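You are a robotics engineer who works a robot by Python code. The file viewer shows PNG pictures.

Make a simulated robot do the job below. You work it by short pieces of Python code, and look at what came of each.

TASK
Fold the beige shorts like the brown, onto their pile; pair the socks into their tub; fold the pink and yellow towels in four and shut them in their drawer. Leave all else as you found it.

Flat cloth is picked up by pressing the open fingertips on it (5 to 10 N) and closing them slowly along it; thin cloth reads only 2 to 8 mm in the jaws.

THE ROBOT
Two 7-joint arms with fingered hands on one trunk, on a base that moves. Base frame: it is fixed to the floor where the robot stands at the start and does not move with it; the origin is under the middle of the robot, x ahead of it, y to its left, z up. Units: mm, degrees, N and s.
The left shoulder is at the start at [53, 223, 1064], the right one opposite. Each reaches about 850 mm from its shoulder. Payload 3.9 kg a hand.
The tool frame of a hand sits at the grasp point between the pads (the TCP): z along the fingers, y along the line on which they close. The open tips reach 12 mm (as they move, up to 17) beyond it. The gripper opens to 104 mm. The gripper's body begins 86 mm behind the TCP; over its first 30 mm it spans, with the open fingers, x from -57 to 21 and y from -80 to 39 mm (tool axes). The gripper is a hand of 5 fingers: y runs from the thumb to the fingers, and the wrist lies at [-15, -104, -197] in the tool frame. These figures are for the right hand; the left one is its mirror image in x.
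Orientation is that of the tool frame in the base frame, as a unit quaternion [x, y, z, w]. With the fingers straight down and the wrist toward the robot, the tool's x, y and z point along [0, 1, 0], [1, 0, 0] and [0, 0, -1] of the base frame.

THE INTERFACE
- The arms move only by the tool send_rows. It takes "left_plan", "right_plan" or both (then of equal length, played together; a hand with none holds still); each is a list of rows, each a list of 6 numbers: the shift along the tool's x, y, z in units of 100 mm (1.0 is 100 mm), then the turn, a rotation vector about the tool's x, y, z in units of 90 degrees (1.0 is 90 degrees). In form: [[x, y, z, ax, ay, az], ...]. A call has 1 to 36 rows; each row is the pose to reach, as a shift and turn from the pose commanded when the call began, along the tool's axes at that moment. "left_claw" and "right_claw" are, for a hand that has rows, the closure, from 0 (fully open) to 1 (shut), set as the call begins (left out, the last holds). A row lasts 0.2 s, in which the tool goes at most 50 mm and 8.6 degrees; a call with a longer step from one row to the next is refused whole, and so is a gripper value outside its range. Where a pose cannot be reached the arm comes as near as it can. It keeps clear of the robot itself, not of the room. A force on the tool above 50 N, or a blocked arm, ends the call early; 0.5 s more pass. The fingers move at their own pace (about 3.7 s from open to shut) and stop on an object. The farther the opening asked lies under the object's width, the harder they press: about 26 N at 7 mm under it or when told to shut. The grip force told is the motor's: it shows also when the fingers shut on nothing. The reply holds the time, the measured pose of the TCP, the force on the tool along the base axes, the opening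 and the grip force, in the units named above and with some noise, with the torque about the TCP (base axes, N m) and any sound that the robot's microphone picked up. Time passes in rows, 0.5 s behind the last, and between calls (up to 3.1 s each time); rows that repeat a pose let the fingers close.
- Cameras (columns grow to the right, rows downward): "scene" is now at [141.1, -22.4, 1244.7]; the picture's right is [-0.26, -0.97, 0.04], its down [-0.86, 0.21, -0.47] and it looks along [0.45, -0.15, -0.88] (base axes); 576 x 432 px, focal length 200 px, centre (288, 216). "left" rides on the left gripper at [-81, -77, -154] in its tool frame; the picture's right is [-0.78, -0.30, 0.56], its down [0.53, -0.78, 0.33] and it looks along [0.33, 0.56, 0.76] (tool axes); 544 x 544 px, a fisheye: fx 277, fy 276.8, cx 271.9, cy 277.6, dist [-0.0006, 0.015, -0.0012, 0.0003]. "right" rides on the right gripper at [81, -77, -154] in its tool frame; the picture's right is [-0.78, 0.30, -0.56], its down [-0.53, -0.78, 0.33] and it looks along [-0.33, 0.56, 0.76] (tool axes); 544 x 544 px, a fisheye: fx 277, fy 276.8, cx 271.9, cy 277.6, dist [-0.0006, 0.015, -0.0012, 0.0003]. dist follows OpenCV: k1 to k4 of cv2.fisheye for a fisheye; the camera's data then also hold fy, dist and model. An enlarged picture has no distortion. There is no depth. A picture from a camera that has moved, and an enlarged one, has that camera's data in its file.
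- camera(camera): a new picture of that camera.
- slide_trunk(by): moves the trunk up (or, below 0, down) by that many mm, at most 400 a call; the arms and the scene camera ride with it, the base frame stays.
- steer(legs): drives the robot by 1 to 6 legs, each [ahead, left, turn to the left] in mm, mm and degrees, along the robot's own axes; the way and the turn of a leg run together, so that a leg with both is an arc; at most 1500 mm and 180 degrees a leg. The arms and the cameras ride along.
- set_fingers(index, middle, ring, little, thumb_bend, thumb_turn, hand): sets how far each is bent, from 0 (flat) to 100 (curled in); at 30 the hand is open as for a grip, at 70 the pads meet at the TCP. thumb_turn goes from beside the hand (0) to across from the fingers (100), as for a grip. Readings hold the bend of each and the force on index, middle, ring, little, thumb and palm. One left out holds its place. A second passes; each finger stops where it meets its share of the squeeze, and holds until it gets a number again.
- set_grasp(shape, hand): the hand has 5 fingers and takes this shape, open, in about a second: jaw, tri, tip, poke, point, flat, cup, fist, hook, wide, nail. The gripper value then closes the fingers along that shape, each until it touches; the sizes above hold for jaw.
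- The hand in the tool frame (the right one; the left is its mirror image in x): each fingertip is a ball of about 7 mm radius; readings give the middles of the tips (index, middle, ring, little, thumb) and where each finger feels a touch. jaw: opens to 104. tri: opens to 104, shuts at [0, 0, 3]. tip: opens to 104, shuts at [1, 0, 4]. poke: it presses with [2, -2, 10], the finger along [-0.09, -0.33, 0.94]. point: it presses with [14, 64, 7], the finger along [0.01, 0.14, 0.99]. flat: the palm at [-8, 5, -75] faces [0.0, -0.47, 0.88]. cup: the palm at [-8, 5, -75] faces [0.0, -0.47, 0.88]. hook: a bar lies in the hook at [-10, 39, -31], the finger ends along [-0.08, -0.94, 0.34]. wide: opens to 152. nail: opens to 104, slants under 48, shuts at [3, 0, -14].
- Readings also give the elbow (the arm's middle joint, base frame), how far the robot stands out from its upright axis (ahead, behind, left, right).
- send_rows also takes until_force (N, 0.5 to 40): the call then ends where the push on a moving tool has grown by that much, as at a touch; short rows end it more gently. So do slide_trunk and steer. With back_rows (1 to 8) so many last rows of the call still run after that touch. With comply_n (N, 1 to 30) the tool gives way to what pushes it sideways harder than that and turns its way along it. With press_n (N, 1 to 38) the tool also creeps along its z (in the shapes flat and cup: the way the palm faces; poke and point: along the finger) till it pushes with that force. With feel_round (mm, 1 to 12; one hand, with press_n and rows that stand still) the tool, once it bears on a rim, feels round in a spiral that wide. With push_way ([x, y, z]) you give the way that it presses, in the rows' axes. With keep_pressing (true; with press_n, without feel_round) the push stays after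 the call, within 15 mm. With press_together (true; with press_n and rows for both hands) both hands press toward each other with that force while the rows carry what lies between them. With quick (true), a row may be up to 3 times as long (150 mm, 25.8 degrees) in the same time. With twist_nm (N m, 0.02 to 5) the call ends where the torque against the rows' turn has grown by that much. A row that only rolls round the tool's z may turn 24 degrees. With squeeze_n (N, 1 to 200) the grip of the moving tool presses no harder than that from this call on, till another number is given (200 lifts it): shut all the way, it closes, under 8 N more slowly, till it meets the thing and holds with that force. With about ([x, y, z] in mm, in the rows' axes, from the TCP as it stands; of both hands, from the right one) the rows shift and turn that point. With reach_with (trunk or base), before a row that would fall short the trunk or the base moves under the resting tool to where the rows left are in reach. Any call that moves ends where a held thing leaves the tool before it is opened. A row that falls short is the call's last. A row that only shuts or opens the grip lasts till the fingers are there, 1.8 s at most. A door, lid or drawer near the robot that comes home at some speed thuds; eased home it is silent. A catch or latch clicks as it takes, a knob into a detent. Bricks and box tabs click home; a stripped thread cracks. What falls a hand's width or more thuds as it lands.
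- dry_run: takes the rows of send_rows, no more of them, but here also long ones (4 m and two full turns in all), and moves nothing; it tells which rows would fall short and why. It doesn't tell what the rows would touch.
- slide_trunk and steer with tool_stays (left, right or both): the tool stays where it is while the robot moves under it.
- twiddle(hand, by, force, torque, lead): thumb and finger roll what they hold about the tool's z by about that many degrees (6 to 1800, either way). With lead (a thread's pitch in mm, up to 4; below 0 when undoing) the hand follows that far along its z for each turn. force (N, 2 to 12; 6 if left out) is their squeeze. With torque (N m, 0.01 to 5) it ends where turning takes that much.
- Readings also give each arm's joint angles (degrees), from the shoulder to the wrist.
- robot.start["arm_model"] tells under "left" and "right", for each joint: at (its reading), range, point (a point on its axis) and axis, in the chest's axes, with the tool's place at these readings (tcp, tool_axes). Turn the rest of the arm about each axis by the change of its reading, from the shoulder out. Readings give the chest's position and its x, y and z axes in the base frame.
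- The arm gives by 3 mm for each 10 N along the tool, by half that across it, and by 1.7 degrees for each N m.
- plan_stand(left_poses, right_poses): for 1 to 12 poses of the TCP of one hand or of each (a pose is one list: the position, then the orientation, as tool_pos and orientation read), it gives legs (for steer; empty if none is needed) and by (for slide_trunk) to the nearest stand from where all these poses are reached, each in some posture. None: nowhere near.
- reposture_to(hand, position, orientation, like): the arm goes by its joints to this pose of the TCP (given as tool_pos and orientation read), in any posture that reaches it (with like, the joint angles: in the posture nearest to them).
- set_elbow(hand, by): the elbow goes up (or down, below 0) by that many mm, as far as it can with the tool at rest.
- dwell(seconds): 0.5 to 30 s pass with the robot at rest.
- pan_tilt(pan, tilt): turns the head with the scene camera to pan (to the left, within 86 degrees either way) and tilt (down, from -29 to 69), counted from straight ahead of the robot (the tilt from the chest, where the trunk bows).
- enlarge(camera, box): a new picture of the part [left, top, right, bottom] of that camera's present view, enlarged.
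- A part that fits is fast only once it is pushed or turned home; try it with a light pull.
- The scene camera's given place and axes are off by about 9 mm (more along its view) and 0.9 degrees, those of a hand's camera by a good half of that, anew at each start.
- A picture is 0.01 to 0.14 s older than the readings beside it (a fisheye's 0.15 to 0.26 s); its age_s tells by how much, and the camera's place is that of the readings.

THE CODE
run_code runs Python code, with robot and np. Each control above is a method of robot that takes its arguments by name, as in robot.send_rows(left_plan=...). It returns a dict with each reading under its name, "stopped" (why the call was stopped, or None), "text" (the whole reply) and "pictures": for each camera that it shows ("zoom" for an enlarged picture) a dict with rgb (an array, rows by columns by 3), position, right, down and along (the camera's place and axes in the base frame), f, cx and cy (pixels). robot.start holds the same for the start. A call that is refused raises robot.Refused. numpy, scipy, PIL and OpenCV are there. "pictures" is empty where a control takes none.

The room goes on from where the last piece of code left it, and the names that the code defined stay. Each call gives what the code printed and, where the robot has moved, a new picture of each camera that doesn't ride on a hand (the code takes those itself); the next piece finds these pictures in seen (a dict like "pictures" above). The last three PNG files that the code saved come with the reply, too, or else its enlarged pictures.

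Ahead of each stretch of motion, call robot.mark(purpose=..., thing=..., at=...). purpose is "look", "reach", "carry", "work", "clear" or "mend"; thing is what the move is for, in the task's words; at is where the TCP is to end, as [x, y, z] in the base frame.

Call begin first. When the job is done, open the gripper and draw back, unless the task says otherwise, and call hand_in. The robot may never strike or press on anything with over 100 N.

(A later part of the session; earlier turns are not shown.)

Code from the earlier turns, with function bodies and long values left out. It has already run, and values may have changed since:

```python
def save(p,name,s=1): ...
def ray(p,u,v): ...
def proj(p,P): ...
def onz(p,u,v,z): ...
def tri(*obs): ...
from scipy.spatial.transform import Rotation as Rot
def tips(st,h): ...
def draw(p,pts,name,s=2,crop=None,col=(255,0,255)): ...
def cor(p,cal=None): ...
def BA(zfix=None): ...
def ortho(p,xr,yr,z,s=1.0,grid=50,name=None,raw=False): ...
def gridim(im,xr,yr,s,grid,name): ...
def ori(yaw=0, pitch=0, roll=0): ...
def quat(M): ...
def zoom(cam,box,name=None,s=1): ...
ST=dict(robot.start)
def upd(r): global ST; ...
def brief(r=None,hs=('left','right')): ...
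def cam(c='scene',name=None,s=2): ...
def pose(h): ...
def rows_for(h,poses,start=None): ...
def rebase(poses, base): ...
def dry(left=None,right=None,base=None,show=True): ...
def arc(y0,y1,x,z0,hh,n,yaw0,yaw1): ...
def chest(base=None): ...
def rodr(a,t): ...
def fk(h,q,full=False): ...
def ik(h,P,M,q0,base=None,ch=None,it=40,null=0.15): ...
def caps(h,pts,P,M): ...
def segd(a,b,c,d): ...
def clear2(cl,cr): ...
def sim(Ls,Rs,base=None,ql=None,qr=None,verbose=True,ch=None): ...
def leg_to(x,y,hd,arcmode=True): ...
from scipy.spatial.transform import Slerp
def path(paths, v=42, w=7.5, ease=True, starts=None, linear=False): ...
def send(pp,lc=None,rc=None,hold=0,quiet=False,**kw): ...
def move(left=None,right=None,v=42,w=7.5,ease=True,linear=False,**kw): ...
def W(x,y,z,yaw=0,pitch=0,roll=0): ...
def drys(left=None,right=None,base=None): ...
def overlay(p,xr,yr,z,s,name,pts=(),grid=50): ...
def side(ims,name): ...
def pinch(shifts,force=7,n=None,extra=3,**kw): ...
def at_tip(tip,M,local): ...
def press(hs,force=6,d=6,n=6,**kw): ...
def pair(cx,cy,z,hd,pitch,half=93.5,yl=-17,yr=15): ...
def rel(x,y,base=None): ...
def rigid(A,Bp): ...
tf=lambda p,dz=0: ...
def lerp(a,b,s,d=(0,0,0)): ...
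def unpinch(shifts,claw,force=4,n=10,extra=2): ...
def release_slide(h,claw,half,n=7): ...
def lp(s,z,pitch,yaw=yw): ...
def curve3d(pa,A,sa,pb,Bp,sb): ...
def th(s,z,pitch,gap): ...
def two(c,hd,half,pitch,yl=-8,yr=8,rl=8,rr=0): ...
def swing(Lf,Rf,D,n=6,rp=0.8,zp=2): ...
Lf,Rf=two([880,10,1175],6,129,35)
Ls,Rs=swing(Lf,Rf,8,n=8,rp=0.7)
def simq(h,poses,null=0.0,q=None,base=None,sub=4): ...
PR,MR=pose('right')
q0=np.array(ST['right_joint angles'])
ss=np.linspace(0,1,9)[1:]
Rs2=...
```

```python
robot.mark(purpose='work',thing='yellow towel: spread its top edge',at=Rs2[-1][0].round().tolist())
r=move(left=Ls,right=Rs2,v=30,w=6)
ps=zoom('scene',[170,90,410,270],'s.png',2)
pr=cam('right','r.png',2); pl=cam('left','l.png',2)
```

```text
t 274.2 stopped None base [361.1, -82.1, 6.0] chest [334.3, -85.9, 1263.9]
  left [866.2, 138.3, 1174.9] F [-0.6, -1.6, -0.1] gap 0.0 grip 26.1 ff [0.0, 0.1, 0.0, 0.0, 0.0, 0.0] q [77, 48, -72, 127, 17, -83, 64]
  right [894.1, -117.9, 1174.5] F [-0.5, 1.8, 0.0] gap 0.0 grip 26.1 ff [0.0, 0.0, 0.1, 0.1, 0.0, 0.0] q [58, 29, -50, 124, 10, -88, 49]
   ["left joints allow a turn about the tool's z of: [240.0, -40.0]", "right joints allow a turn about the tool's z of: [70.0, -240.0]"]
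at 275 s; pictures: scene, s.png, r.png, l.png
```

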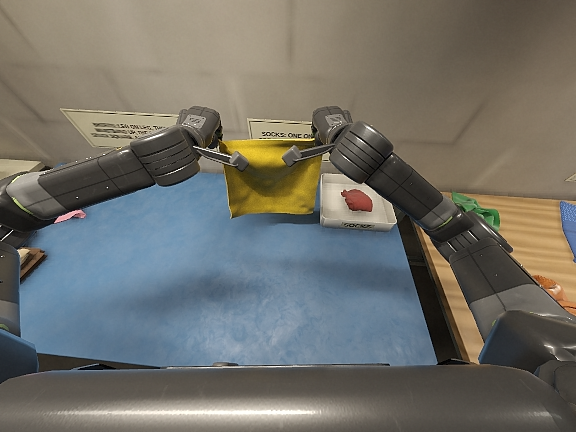

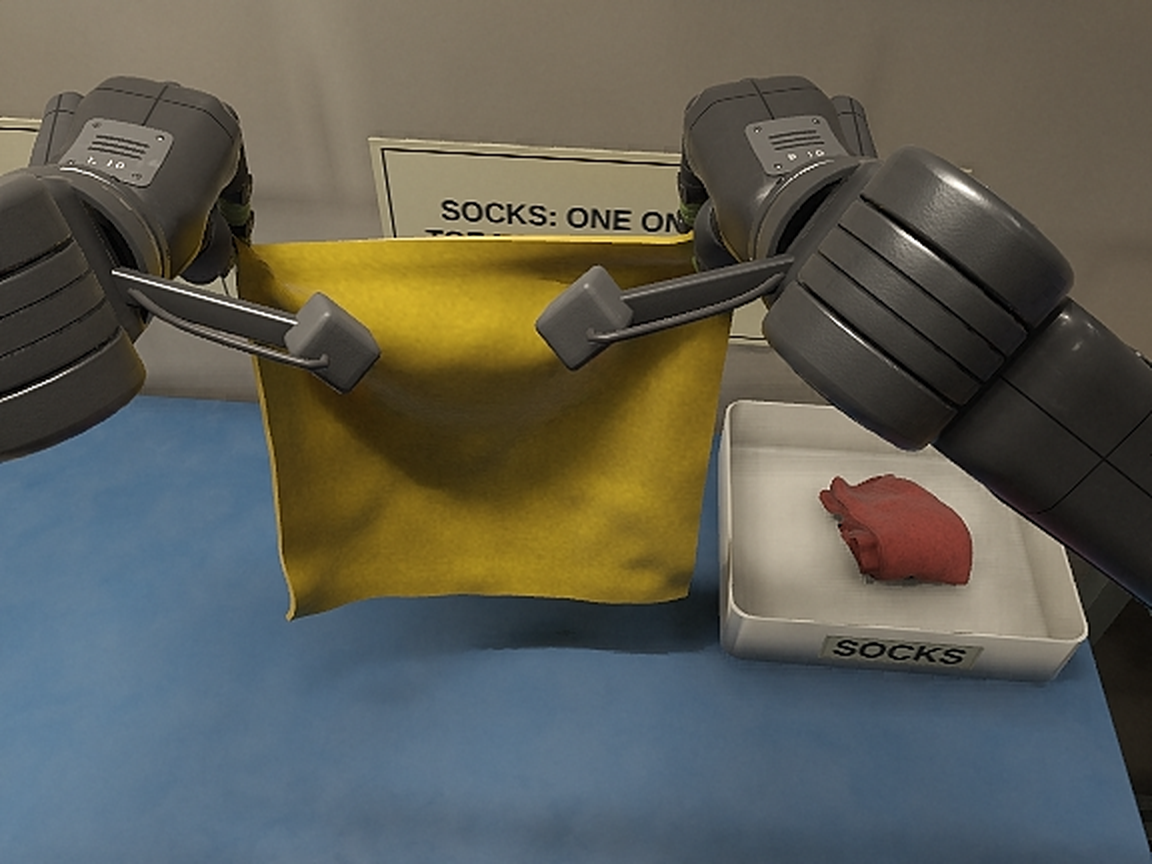

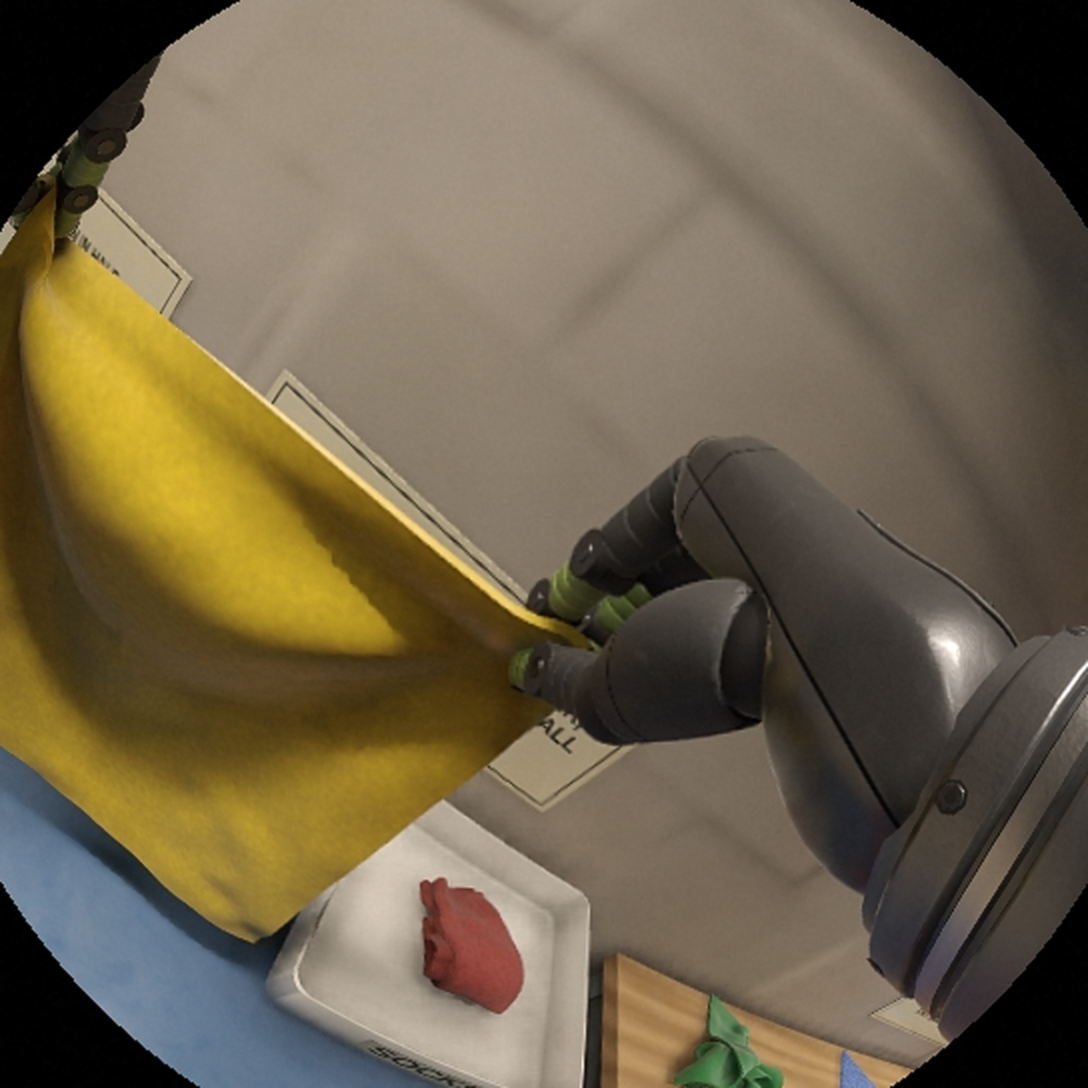

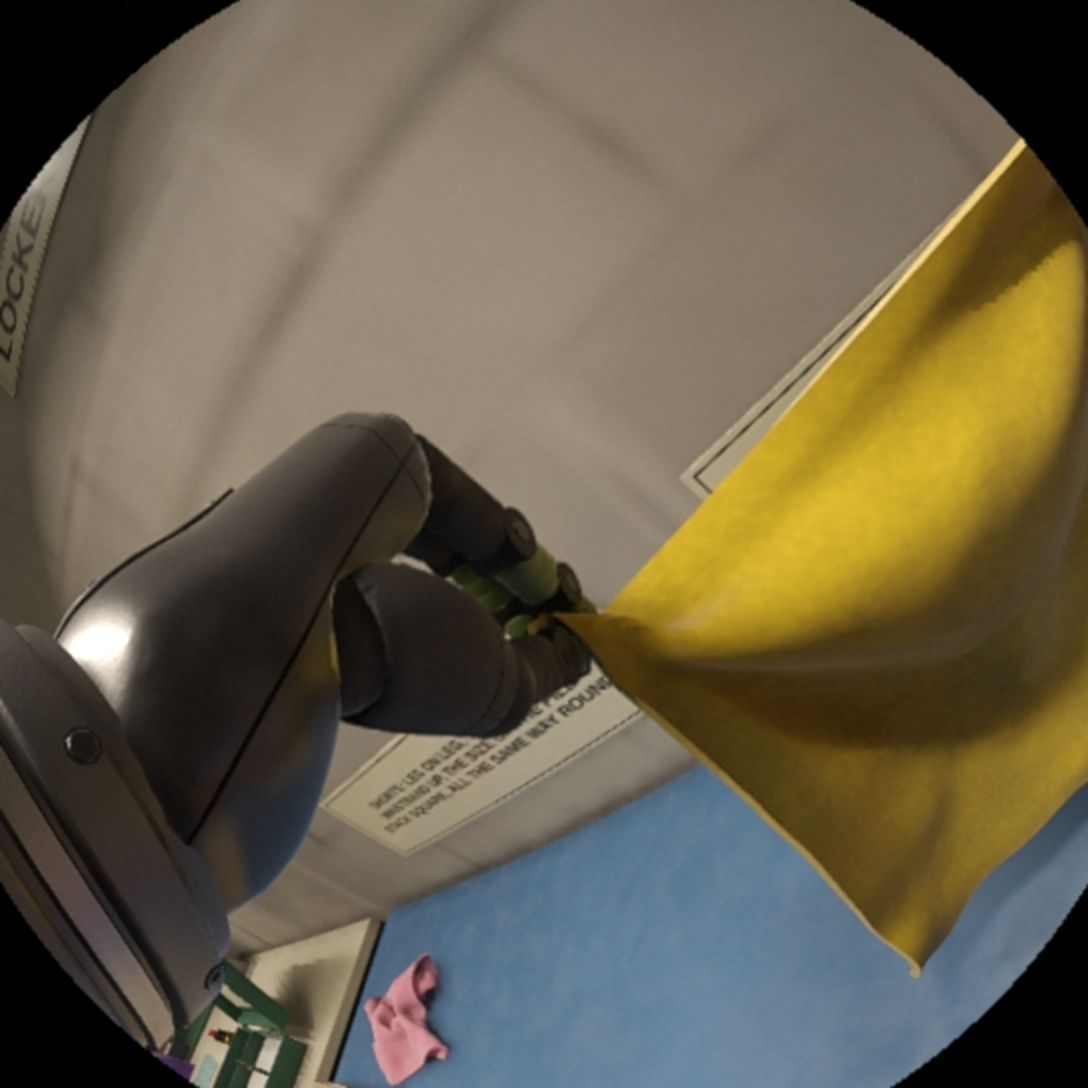

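```python
za=zoom('right',[0,60,100,180],'za.png',2)
zb=zoom('left',[245,270,365,390],'zb.png',2)
zc=zoom('scene',[205,125,250,165],'zc.png',2)
print(tips(ST,'left').round())
```

```text
[[ 874.  132. 1173.]
 [ 873.  149. 1176.]
 [ 864.  165. 1181.]
 [ 858.  178. 1194.]
 [ 865.  139. 1172.]]
at 277 s; pictures: za.png, zb.png, zc.png
```

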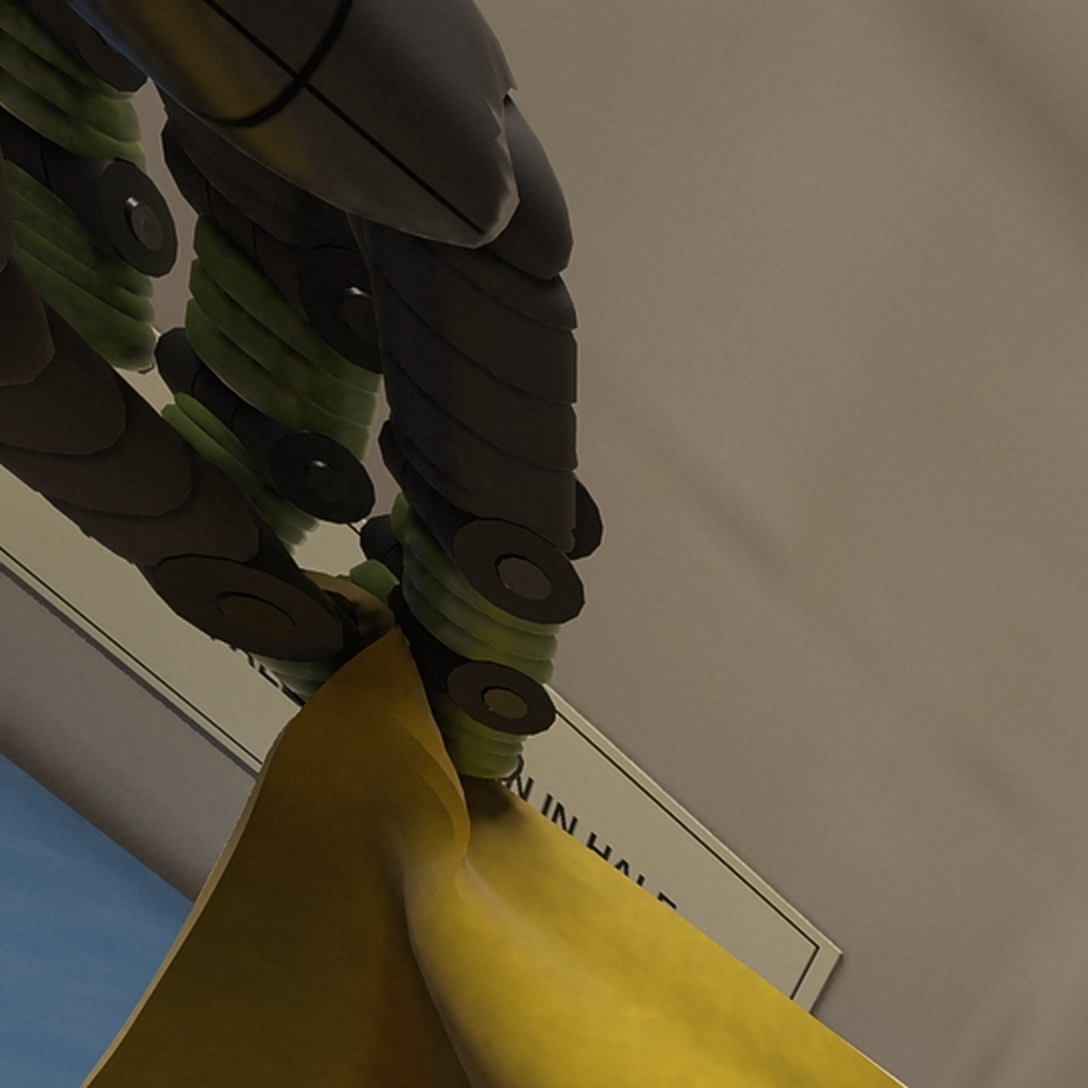

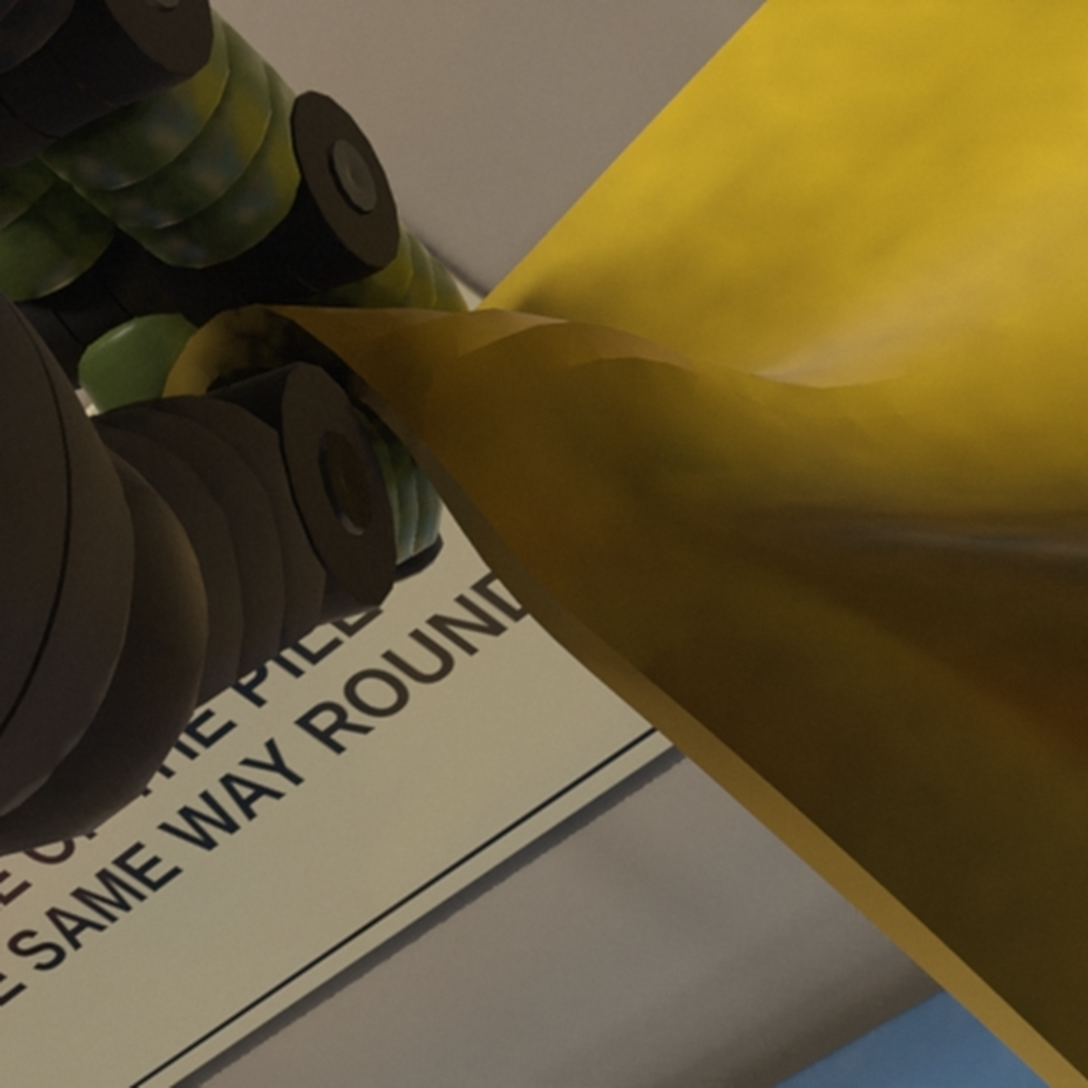

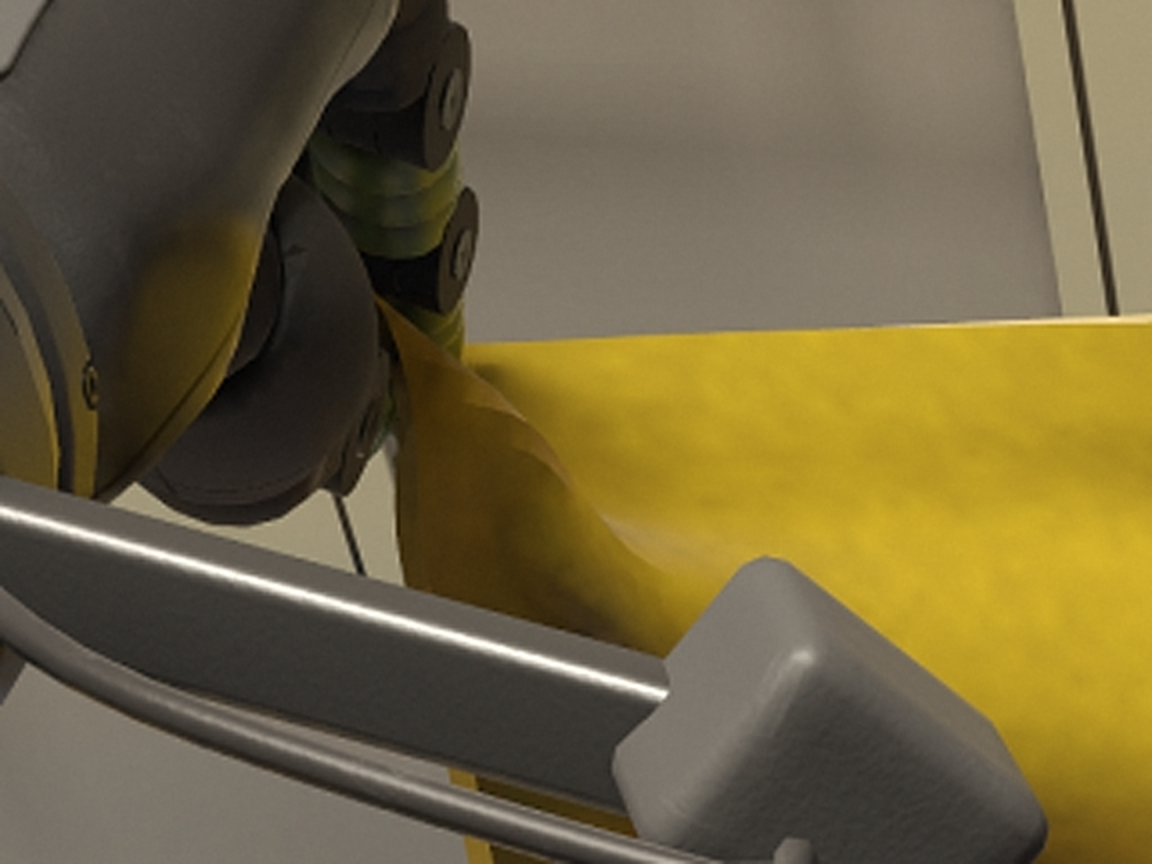

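```python
print('BL',tri((cor(ps),291/2,618/2),(cor(pl),917/2,975/2)))
print('BR',tri((cor(ps),688/2,597/2),(cor(pr),254/2,941/2)))
BASE=(160,380,0)
cy=380
def YL(x,z,yaw=-90,p=45,r=0,dy=0): return W(x,cy+128+dy,z,yaw,p,r)
def YR(x,z,yaw=0,p=0,r=0,dy=0): return W(x,cy-128+dy,z,yaw,p,r)
Ls=[W(678,cy+129,1175,-8,35,8),YL(715,1150,-45,35,0),YL(730,1110,-80,35),YL(620,1030,-85,40),YL(500,930,-85,40),YL(580,935,-88,45),YL(680,846,-90,45)]
Rs=[W(678,cy-129,1175,8,35,0),YR(715,1150,5,25),YR(730,1110,0,15),YR(620,1030,0,15),YR(500,930,0,5),YR(580,935,0,-10),YR(680,846,0,-25)]
print(sim(Ls,Rs,base=BASE))
drys(Ls,Rs,BASE)
print(leg_to(*BASE))
```

```text
BL (array([807.6, 139.8, 929.3]), [0.0, 0.0])
BR (array([ 882.9, -136.1,  891.1]), [0.5, 0.5])
0 l e0 q[70, 41, -65, 127, 15, -86, 63] el[417, 806, 1185] r e0 q[56, 40, -48, 127, 17, -80, 55] el[396, -43, 1132]  clr 63
1 l e0 q[68, 54, -63, 104, 78, -30, 2] el[365, 859, 1194] r e0 q[66, 38, -56, 115, 26, -81, 57] el[422, -32, 1166]  clr 183
2 l e0 q[57, 29, -30, 66, 108, -77, -63] el[425, 753, 1120] r e0 q[72, 35, -65, 105, 33, -82, 61] el[439, -18, 1186]  clr 181
3 l e0 q[31, 33, -18, 87, 110, -77, -67] el[331, 774, 1034] r e0 q[56, 42, -67, 128, 19, -89, 72] el[388, -48, 1127]  clr 183
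4 l e0 q[3, 35, -11, 103, 109, -71, -78] el[203, 788, 995] r e0 q[30, 42, -64, 138, 6, -94, 71] el[308, -49, 1049]  clr 180
5 l e0 q[19, 27, -13, 81, 111, -82, -84] el[286, 750, 994] r e0 q[53, 40, -68, 116, 38, -88, 68] el[388, -37, 1112]  clr 179
6 l e15 q[46, 12, -8, 20, 94, -95, -114] el[417, 670, 1057] r e0 q[58, 23, -71, 70, 53, -76, 44] el[437, 45, 1107]  clr 175
(np.float64(14.6), np.float64(6.4), np.float64(63.0))
left hand would fall short: row 7 (row 7: the arm is stretched; short by 11.0 mm and 0.0 degrees; the last pose is in reach with the trunk moved by -100.0 mm; with reach_with the robot looks for a place from which the rows are in reach)
[-176.72069129270707, 472.20720304573314, -6.0]
at 277 s; pictures: scene
```

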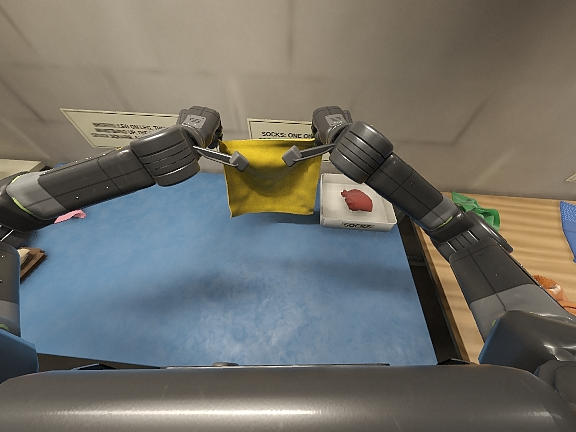

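```python
robot.mark(purpose='carry',thing='yellow towel to the free part of the table',at=[685,250,1175])
r=upd(robot.steer(legs=[leg_to(165,380,0)])); brief(r,['left','right'])
PL,ML=pose('left'); PR,MR=pose('right'); cy=(PL[1]+PR[1])/2; print(cy)
Ls=[YL(735,1150,-40,38,0),YL(775,1125,-65,40,0,dy=3)]
Rs=[YR(735,1150,5,28),YR(775,1125,0,20)]
print(sim(Ls,Rs)); drys(Ls,Rs)
```

```text
t 280.5 stopped None base [162.8, 371.5, 0.7] chest [135.8, 374.1, 1263.9]
  left [686.9, 545.2, 1175.1] F [-0.9, -1.8, 0.0] gap 0.0 grip 26.3 ff [0.0, 0.0, 0.1, 0.1, 0.1, 0.1] q [77, 48, -72, 127, 17, -83, 64]
  right [689.4, 287.6, 1175.0] F [-0.3, 1.8, -0.2] gap 0.0 grip 26.0 ff [0.1, 0.0, 0.0, 0.1, 0.1, 0.0] q [58, 29, -50, 124, 10, -88, 49]
416.40000000000003
0 l e0 q[72, 59, -71, 102, 79, -21, 4] el[349, 871, 1213] r e0 q[63, 29, -54, 111, 17, -82, 55] el[444, 8, 1141]  clr 172
1 l e0 q[55, 31, -24, 66, 105, -67, -60] el[414, 761, 1113] r e0 q[70, 26, -61, 97, 24, -81, 58] el[465, 28, 1171]  clr 186
(np.float64(0.0), np.float64(33.0), np.float64(172.0))
every row is in reach
at 281 s; pictures: scene
```

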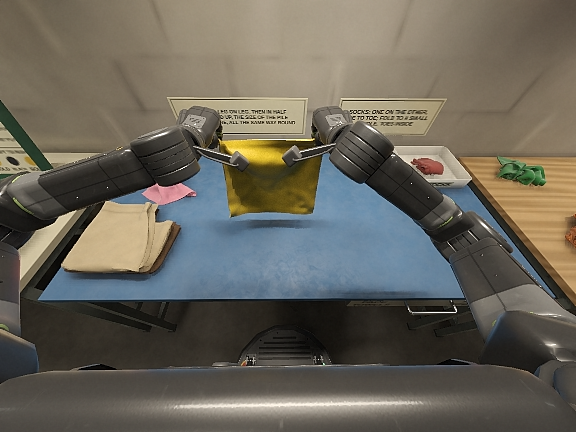

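```python
cy=350
Ls=[YL(735,1150,-38,28,0,dy=35),YL(770,1125,-65,38,0,dy=3)]
Rs=[YR(735,1150,5,28,dy=35),YR(770,1125,0,20)]
print(sim(Ls,Rs))
robot.mark(purpose='work',thing='yellow towel: first fold',at=Rs[-1][0].round().tolist())
r=move(left=Ls,right=Rs,v=30,w=6.5)
ps=zoom('scene',[190,110,410,275],'s.png',2)
pr=cam('right','r.png',2); pl=cam('left','l.png',2)
```

```text
0 l e0 q[72, 50, -64, 102, 68, -40, 14] el[385, 841, 1203] r e0 q[61, 34, -52, 113, 20, -79, 53] el[429, -17, 1142]  clr 155
1 l e0 q[56, 28, -31, 72, 100, -60, -51] el[423, 746, 1111] r e0 q[67, 36, -57, 101, 28, -77, 54] el[437, -23, 1169]  clr 185
(np.float64(0.0), np.float64(31.3), np.float64(155.0))
t 284.2 stopped None base [162.8, 371.5, 0.7] chest [137.0, 373.1, 1264.7]
  left [770.9, 481.5, 1124.7] F [-0.9, 0.3, -0.3] gap 0.0 grip 26.1 ff [0.0, 0.0, 0.0, 0.0, 0.0, 0.1] q [67, 39, -58, 73, 124, -45, -58]
  right [770.1, 220.6, 1124.2] F [-0.6, 0.0, 0.0] gap 0.0 grip 25.7 ff [0.0, 0.0, 0.0, 0.0, 0.0, 0.0] q [59, 30, -45, 102, 22, -82, 45]
   ["left joints allow a turn about the tool's z of: [60.0, -20.0]", "right joints allow a turn about the tool's z of: [60.0, -160.0]"]
at 285 s; pictures: scene, s.png, r.png, l.png
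```

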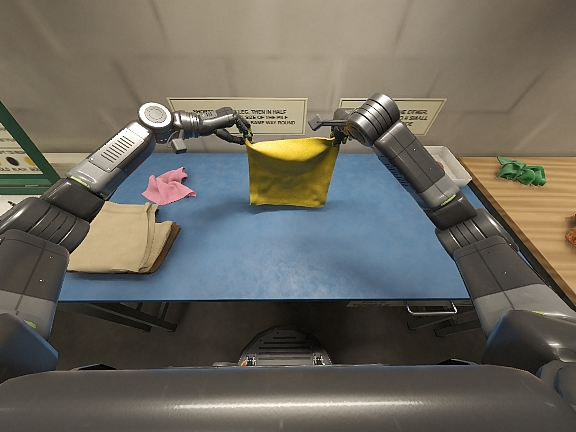

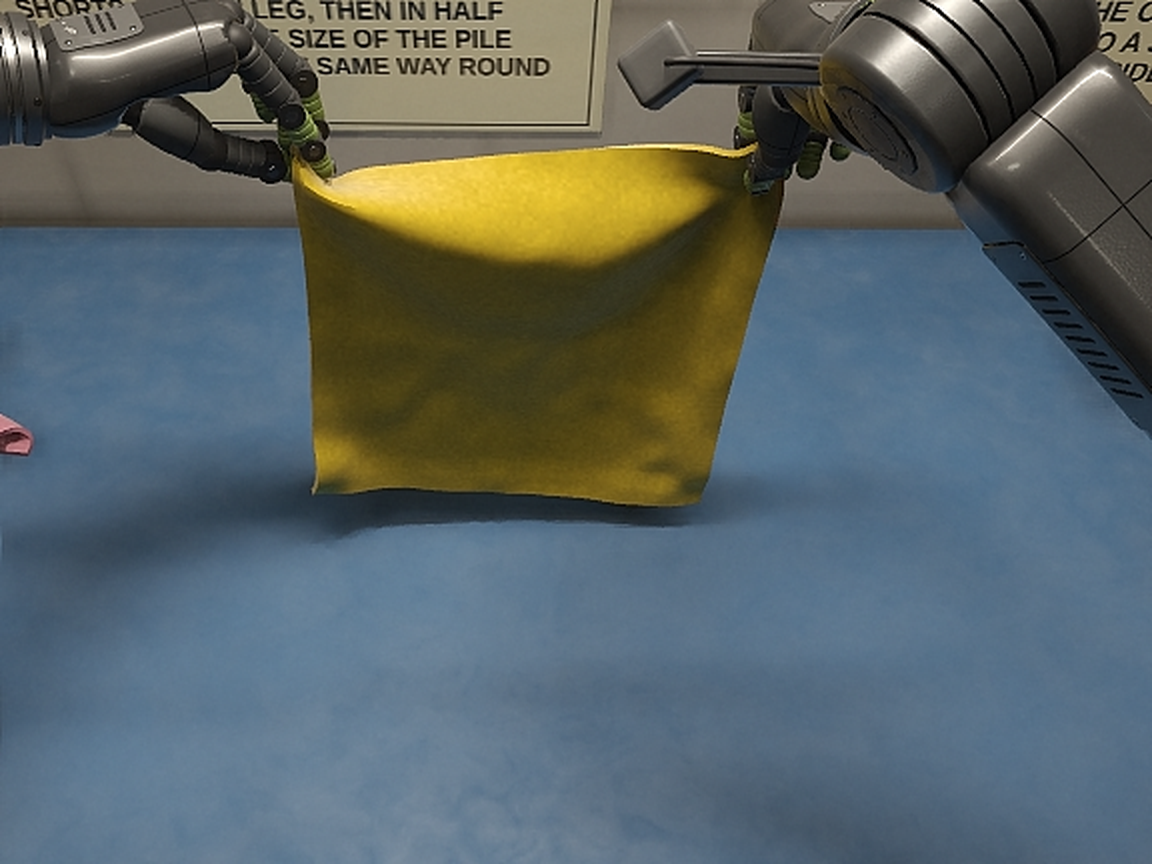

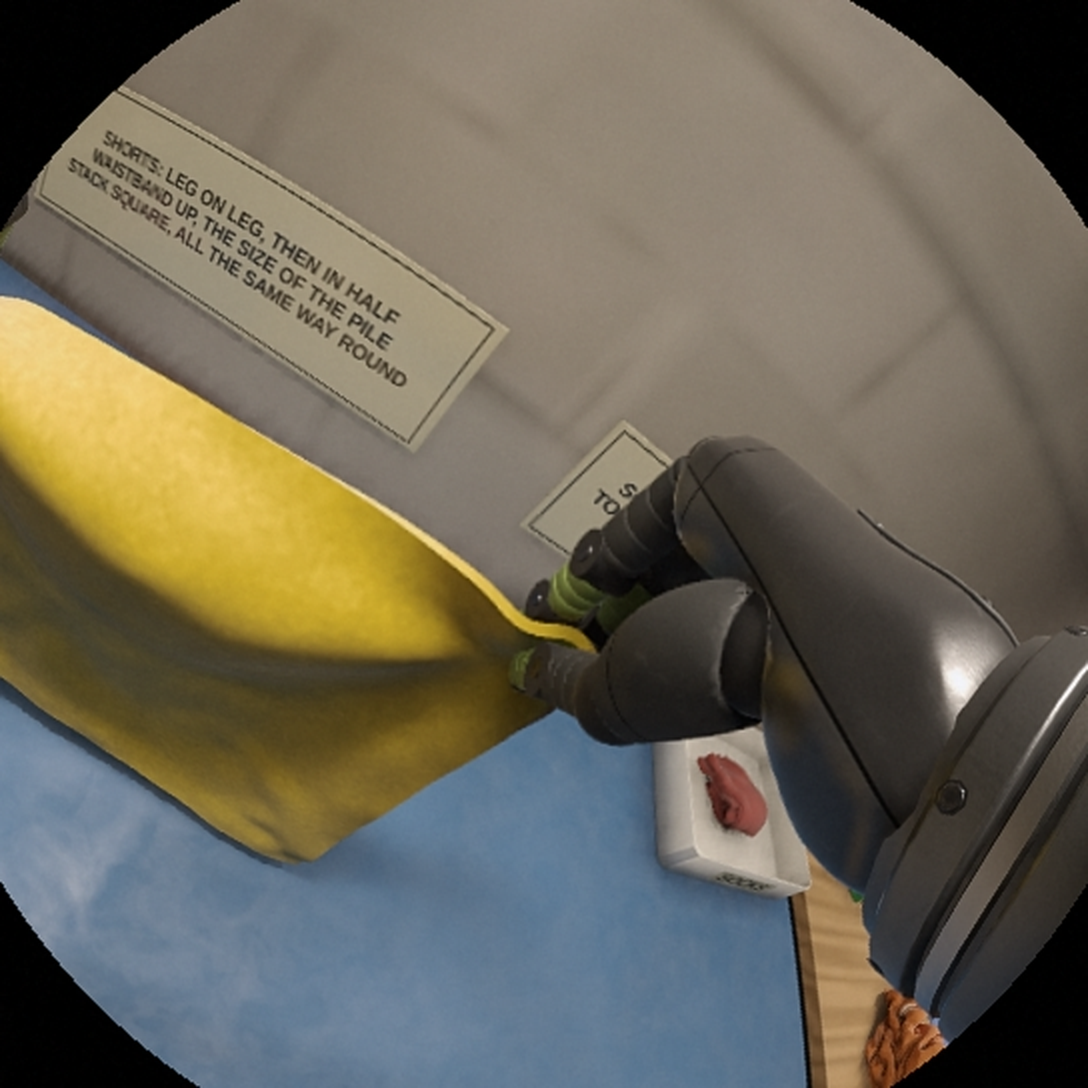

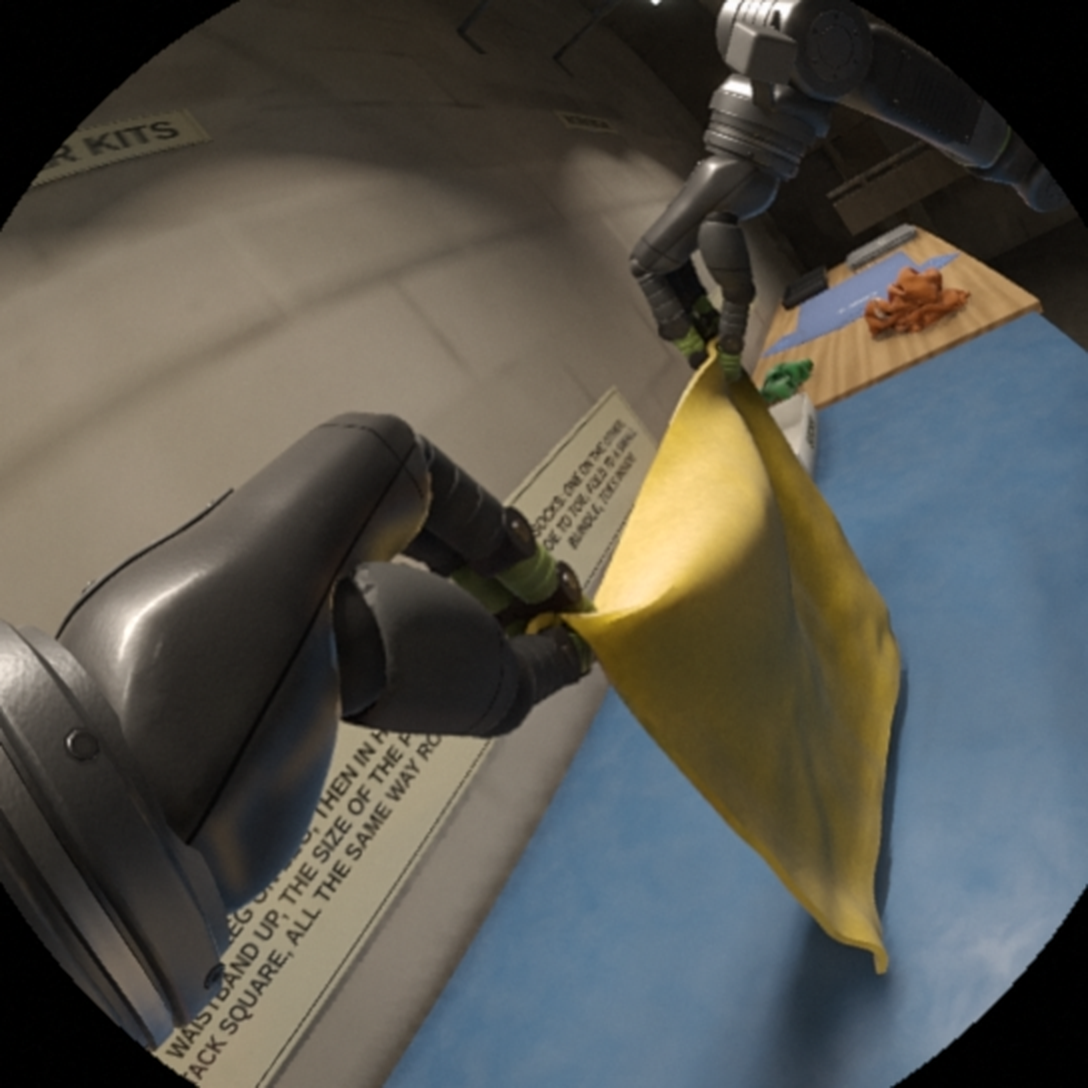

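```python
print('BL',tri((cor(ps),313/2,493/2),(cor(pl),882/2,972/2)))
print('BR',tri((cor(ps),702/2,502/2),(cor(pr),313/2,861/2)))
print('L side edge at pinch',tri((cor(ps),294/2,160/2),(cor(pl),558/2,617/2)))
print('R corner',tri((cor(ps),783/2,180/2),(cor(pr),556/2,709/2)))
za=zoom('left',[300,140,420,240],'za.png',2)
zb=zoom('left',[235,270,345,380],'zb.png',2)
```

```text
BL (array([729.2, 505.6, 887.8]), [0.1, 0.1])
BR (array([754.5, 210.8, 849.6]), [4.3, 4.3])
L side edge at pinch (array([ 759.3,  483.7, 1135.9]), [1.0, 1.0])
R corner (array([ 749.9,  215.1, 1127.1]), [3.0, 3.0])
at 285 s; pictures: za.png, zb.png
```

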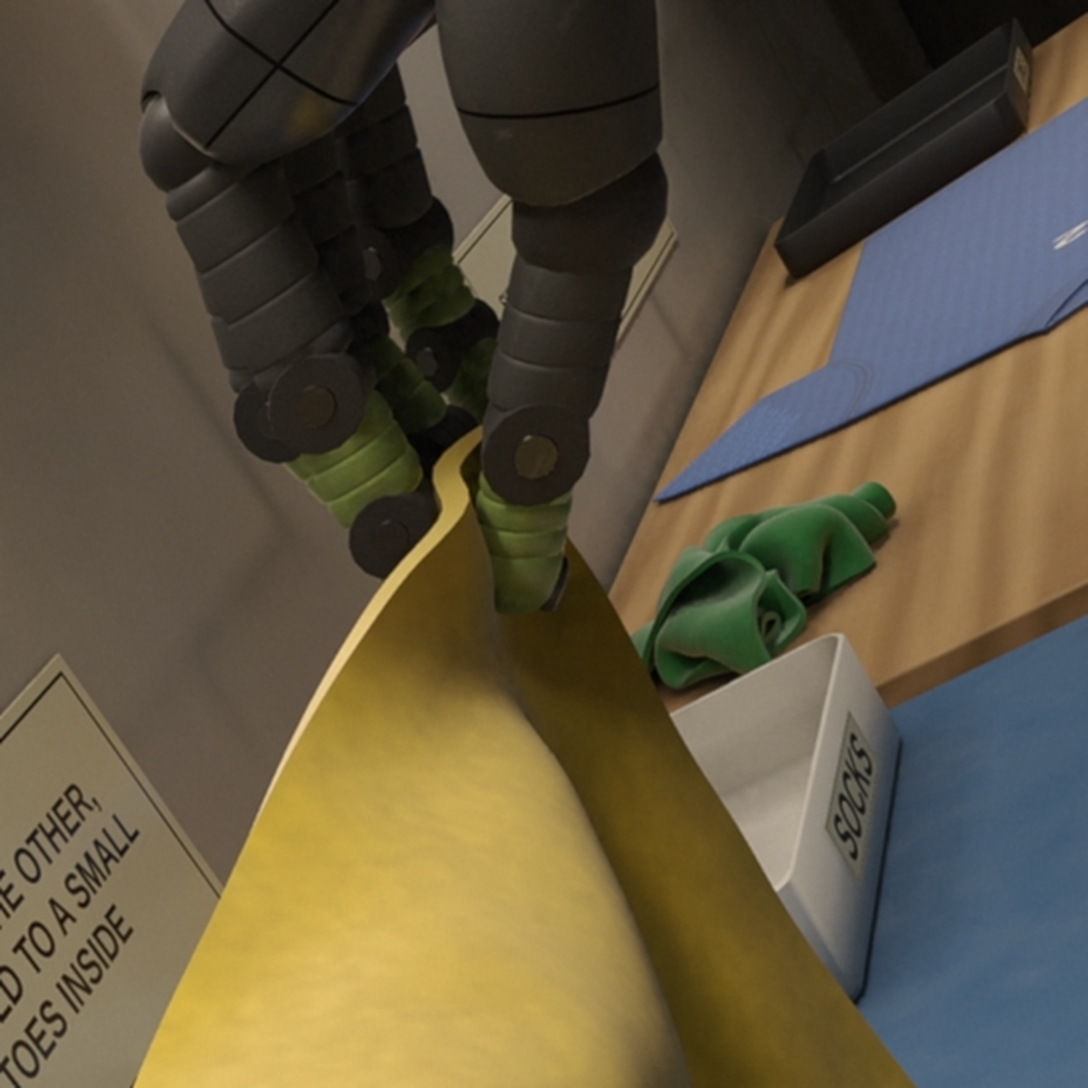

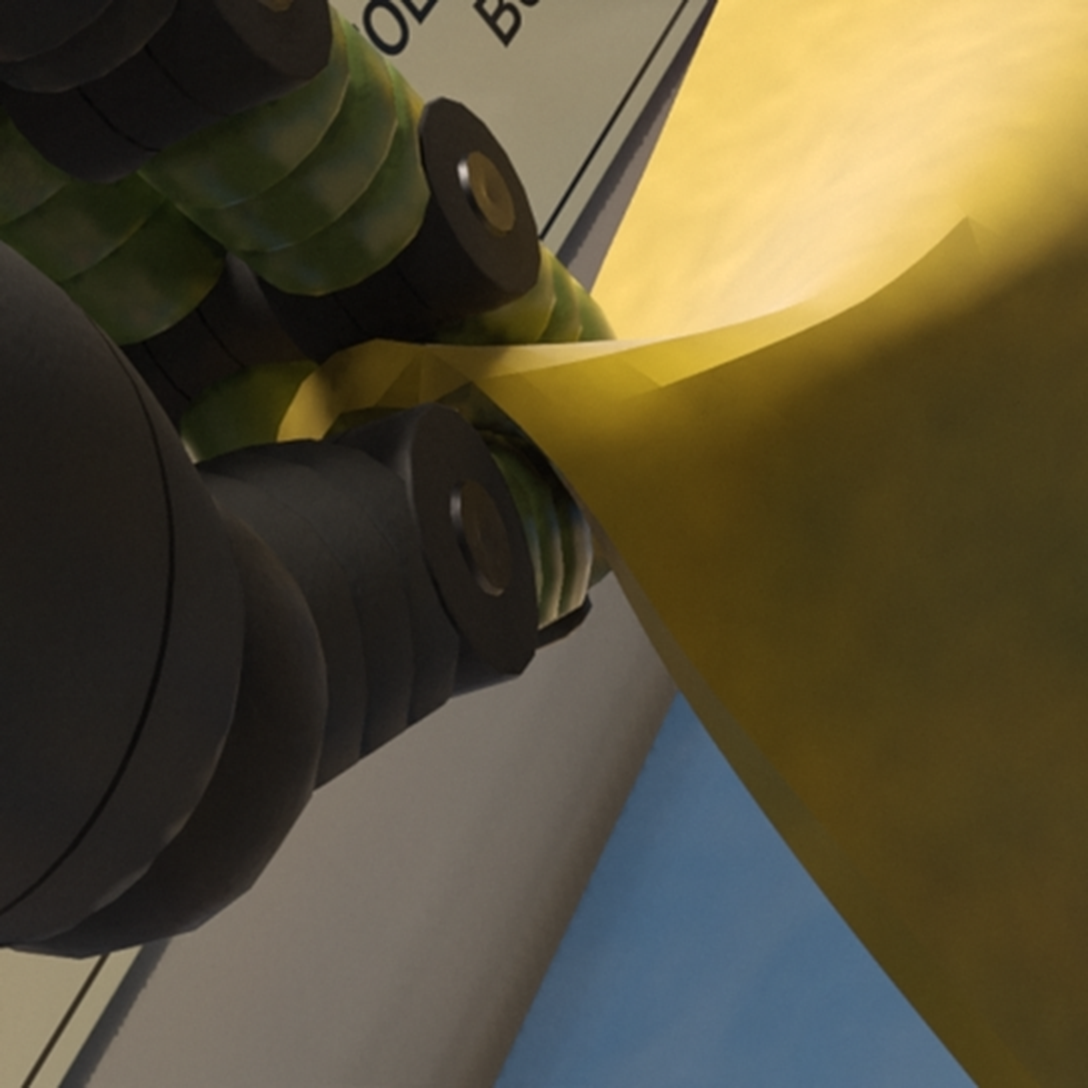

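```python
Ls=[YL(735,1072,-65,38,dy=5),YL(615,1025,-68,38,dy=6),YL(540,975,-70,40,dy=6),YL(490,918,-72,40,dy=6)]
Rs=[YR(735,1092,0,20,dy=-3),YR(610,1048,0,20,dy=-3),YR(530,995,0,15,dy=-3),YR(475,935,0,8,dy=-3)]
print(sim(Ls,Rs)); 
robot.mark(purpose='work',thing='yellow towel: first fold',at=Rs[-1][0].round().tolist())
r=move(left=Ls,right=Rs,v=26,w=6.5)
ps=zoom('scene',[190,160,410,325],'s.png',2)
pr=cam('right','r.png',2); pl=cam('left','l.png',2)
```

```text
0 l e0 q[45, 32, -30, 81, 101, -55, -53] el[386, 763, 1077] r e0 q[58, 37, -52, 110, 22, -80, 54] el[414, -31, 1130]  clr 197
1 l e0 q[22, 38, -20, 105, 97, -54, -51] el[287, 793, 1026] r e0 q[44, 45, -54, 135, 13, -90, 65] el[356, -69, 1100]  clr 202
2 l e0 q[3, 36, -12, 113, 99, -54, -61] el[205, 788, 999] r e11 q[28, 46, -53, 143, 3, -94, 66] el[301, -71, 1058]  clr 203
3 l e0 q[-8, 33, -9, 112, 101, -56, -74] el[151, 773, 988] r e18 q[11, 44, -49, 143, -4, -91, 62] el[237, -65, 1026]  clr 203
(np.float64(17.6), np.float64(1.0), np.float64(197.0))
t 288.4 stopped None base [162.8, 371.5, 0.7] chest [134.1, 373.3, 1264.7]
  left [521.5, 485.1, 958.7] F [-0.8, -2.6, 0.3] gap 0.0 grip 26.3 ff [0.0, 0.0, 0.0, 0.0, 0.1, 0.0] q [20, 61, -48, 113, 135, -27, -87]
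  right [530.6, 221.3, 994.6] F [-0.4, 3.3, -0.3] gap 0.0 grip 26.5 ff [0.1, 0.0, 0.0, 0.0, 0.0, 0.1] q [28, 45, -53, 144, 4, -94, 66]
   ['right hand out of reach, approached as far as the arm can: row 13 (row 13: joint 4 at its end (1 is at the shoulder); short by 26.0 mm and 2.0 degrees)', "left joints allow a turn about the tool's z of: [170.0, -70.0]", "right joints allow a turn about the tool's z of: [60.0, -300.0]"]
   off left [31.5  1.1 40.7]
   off right [55.6  2.3 59.6]
at 288 s; pictures: scene, s.png, r.png, l.png
```

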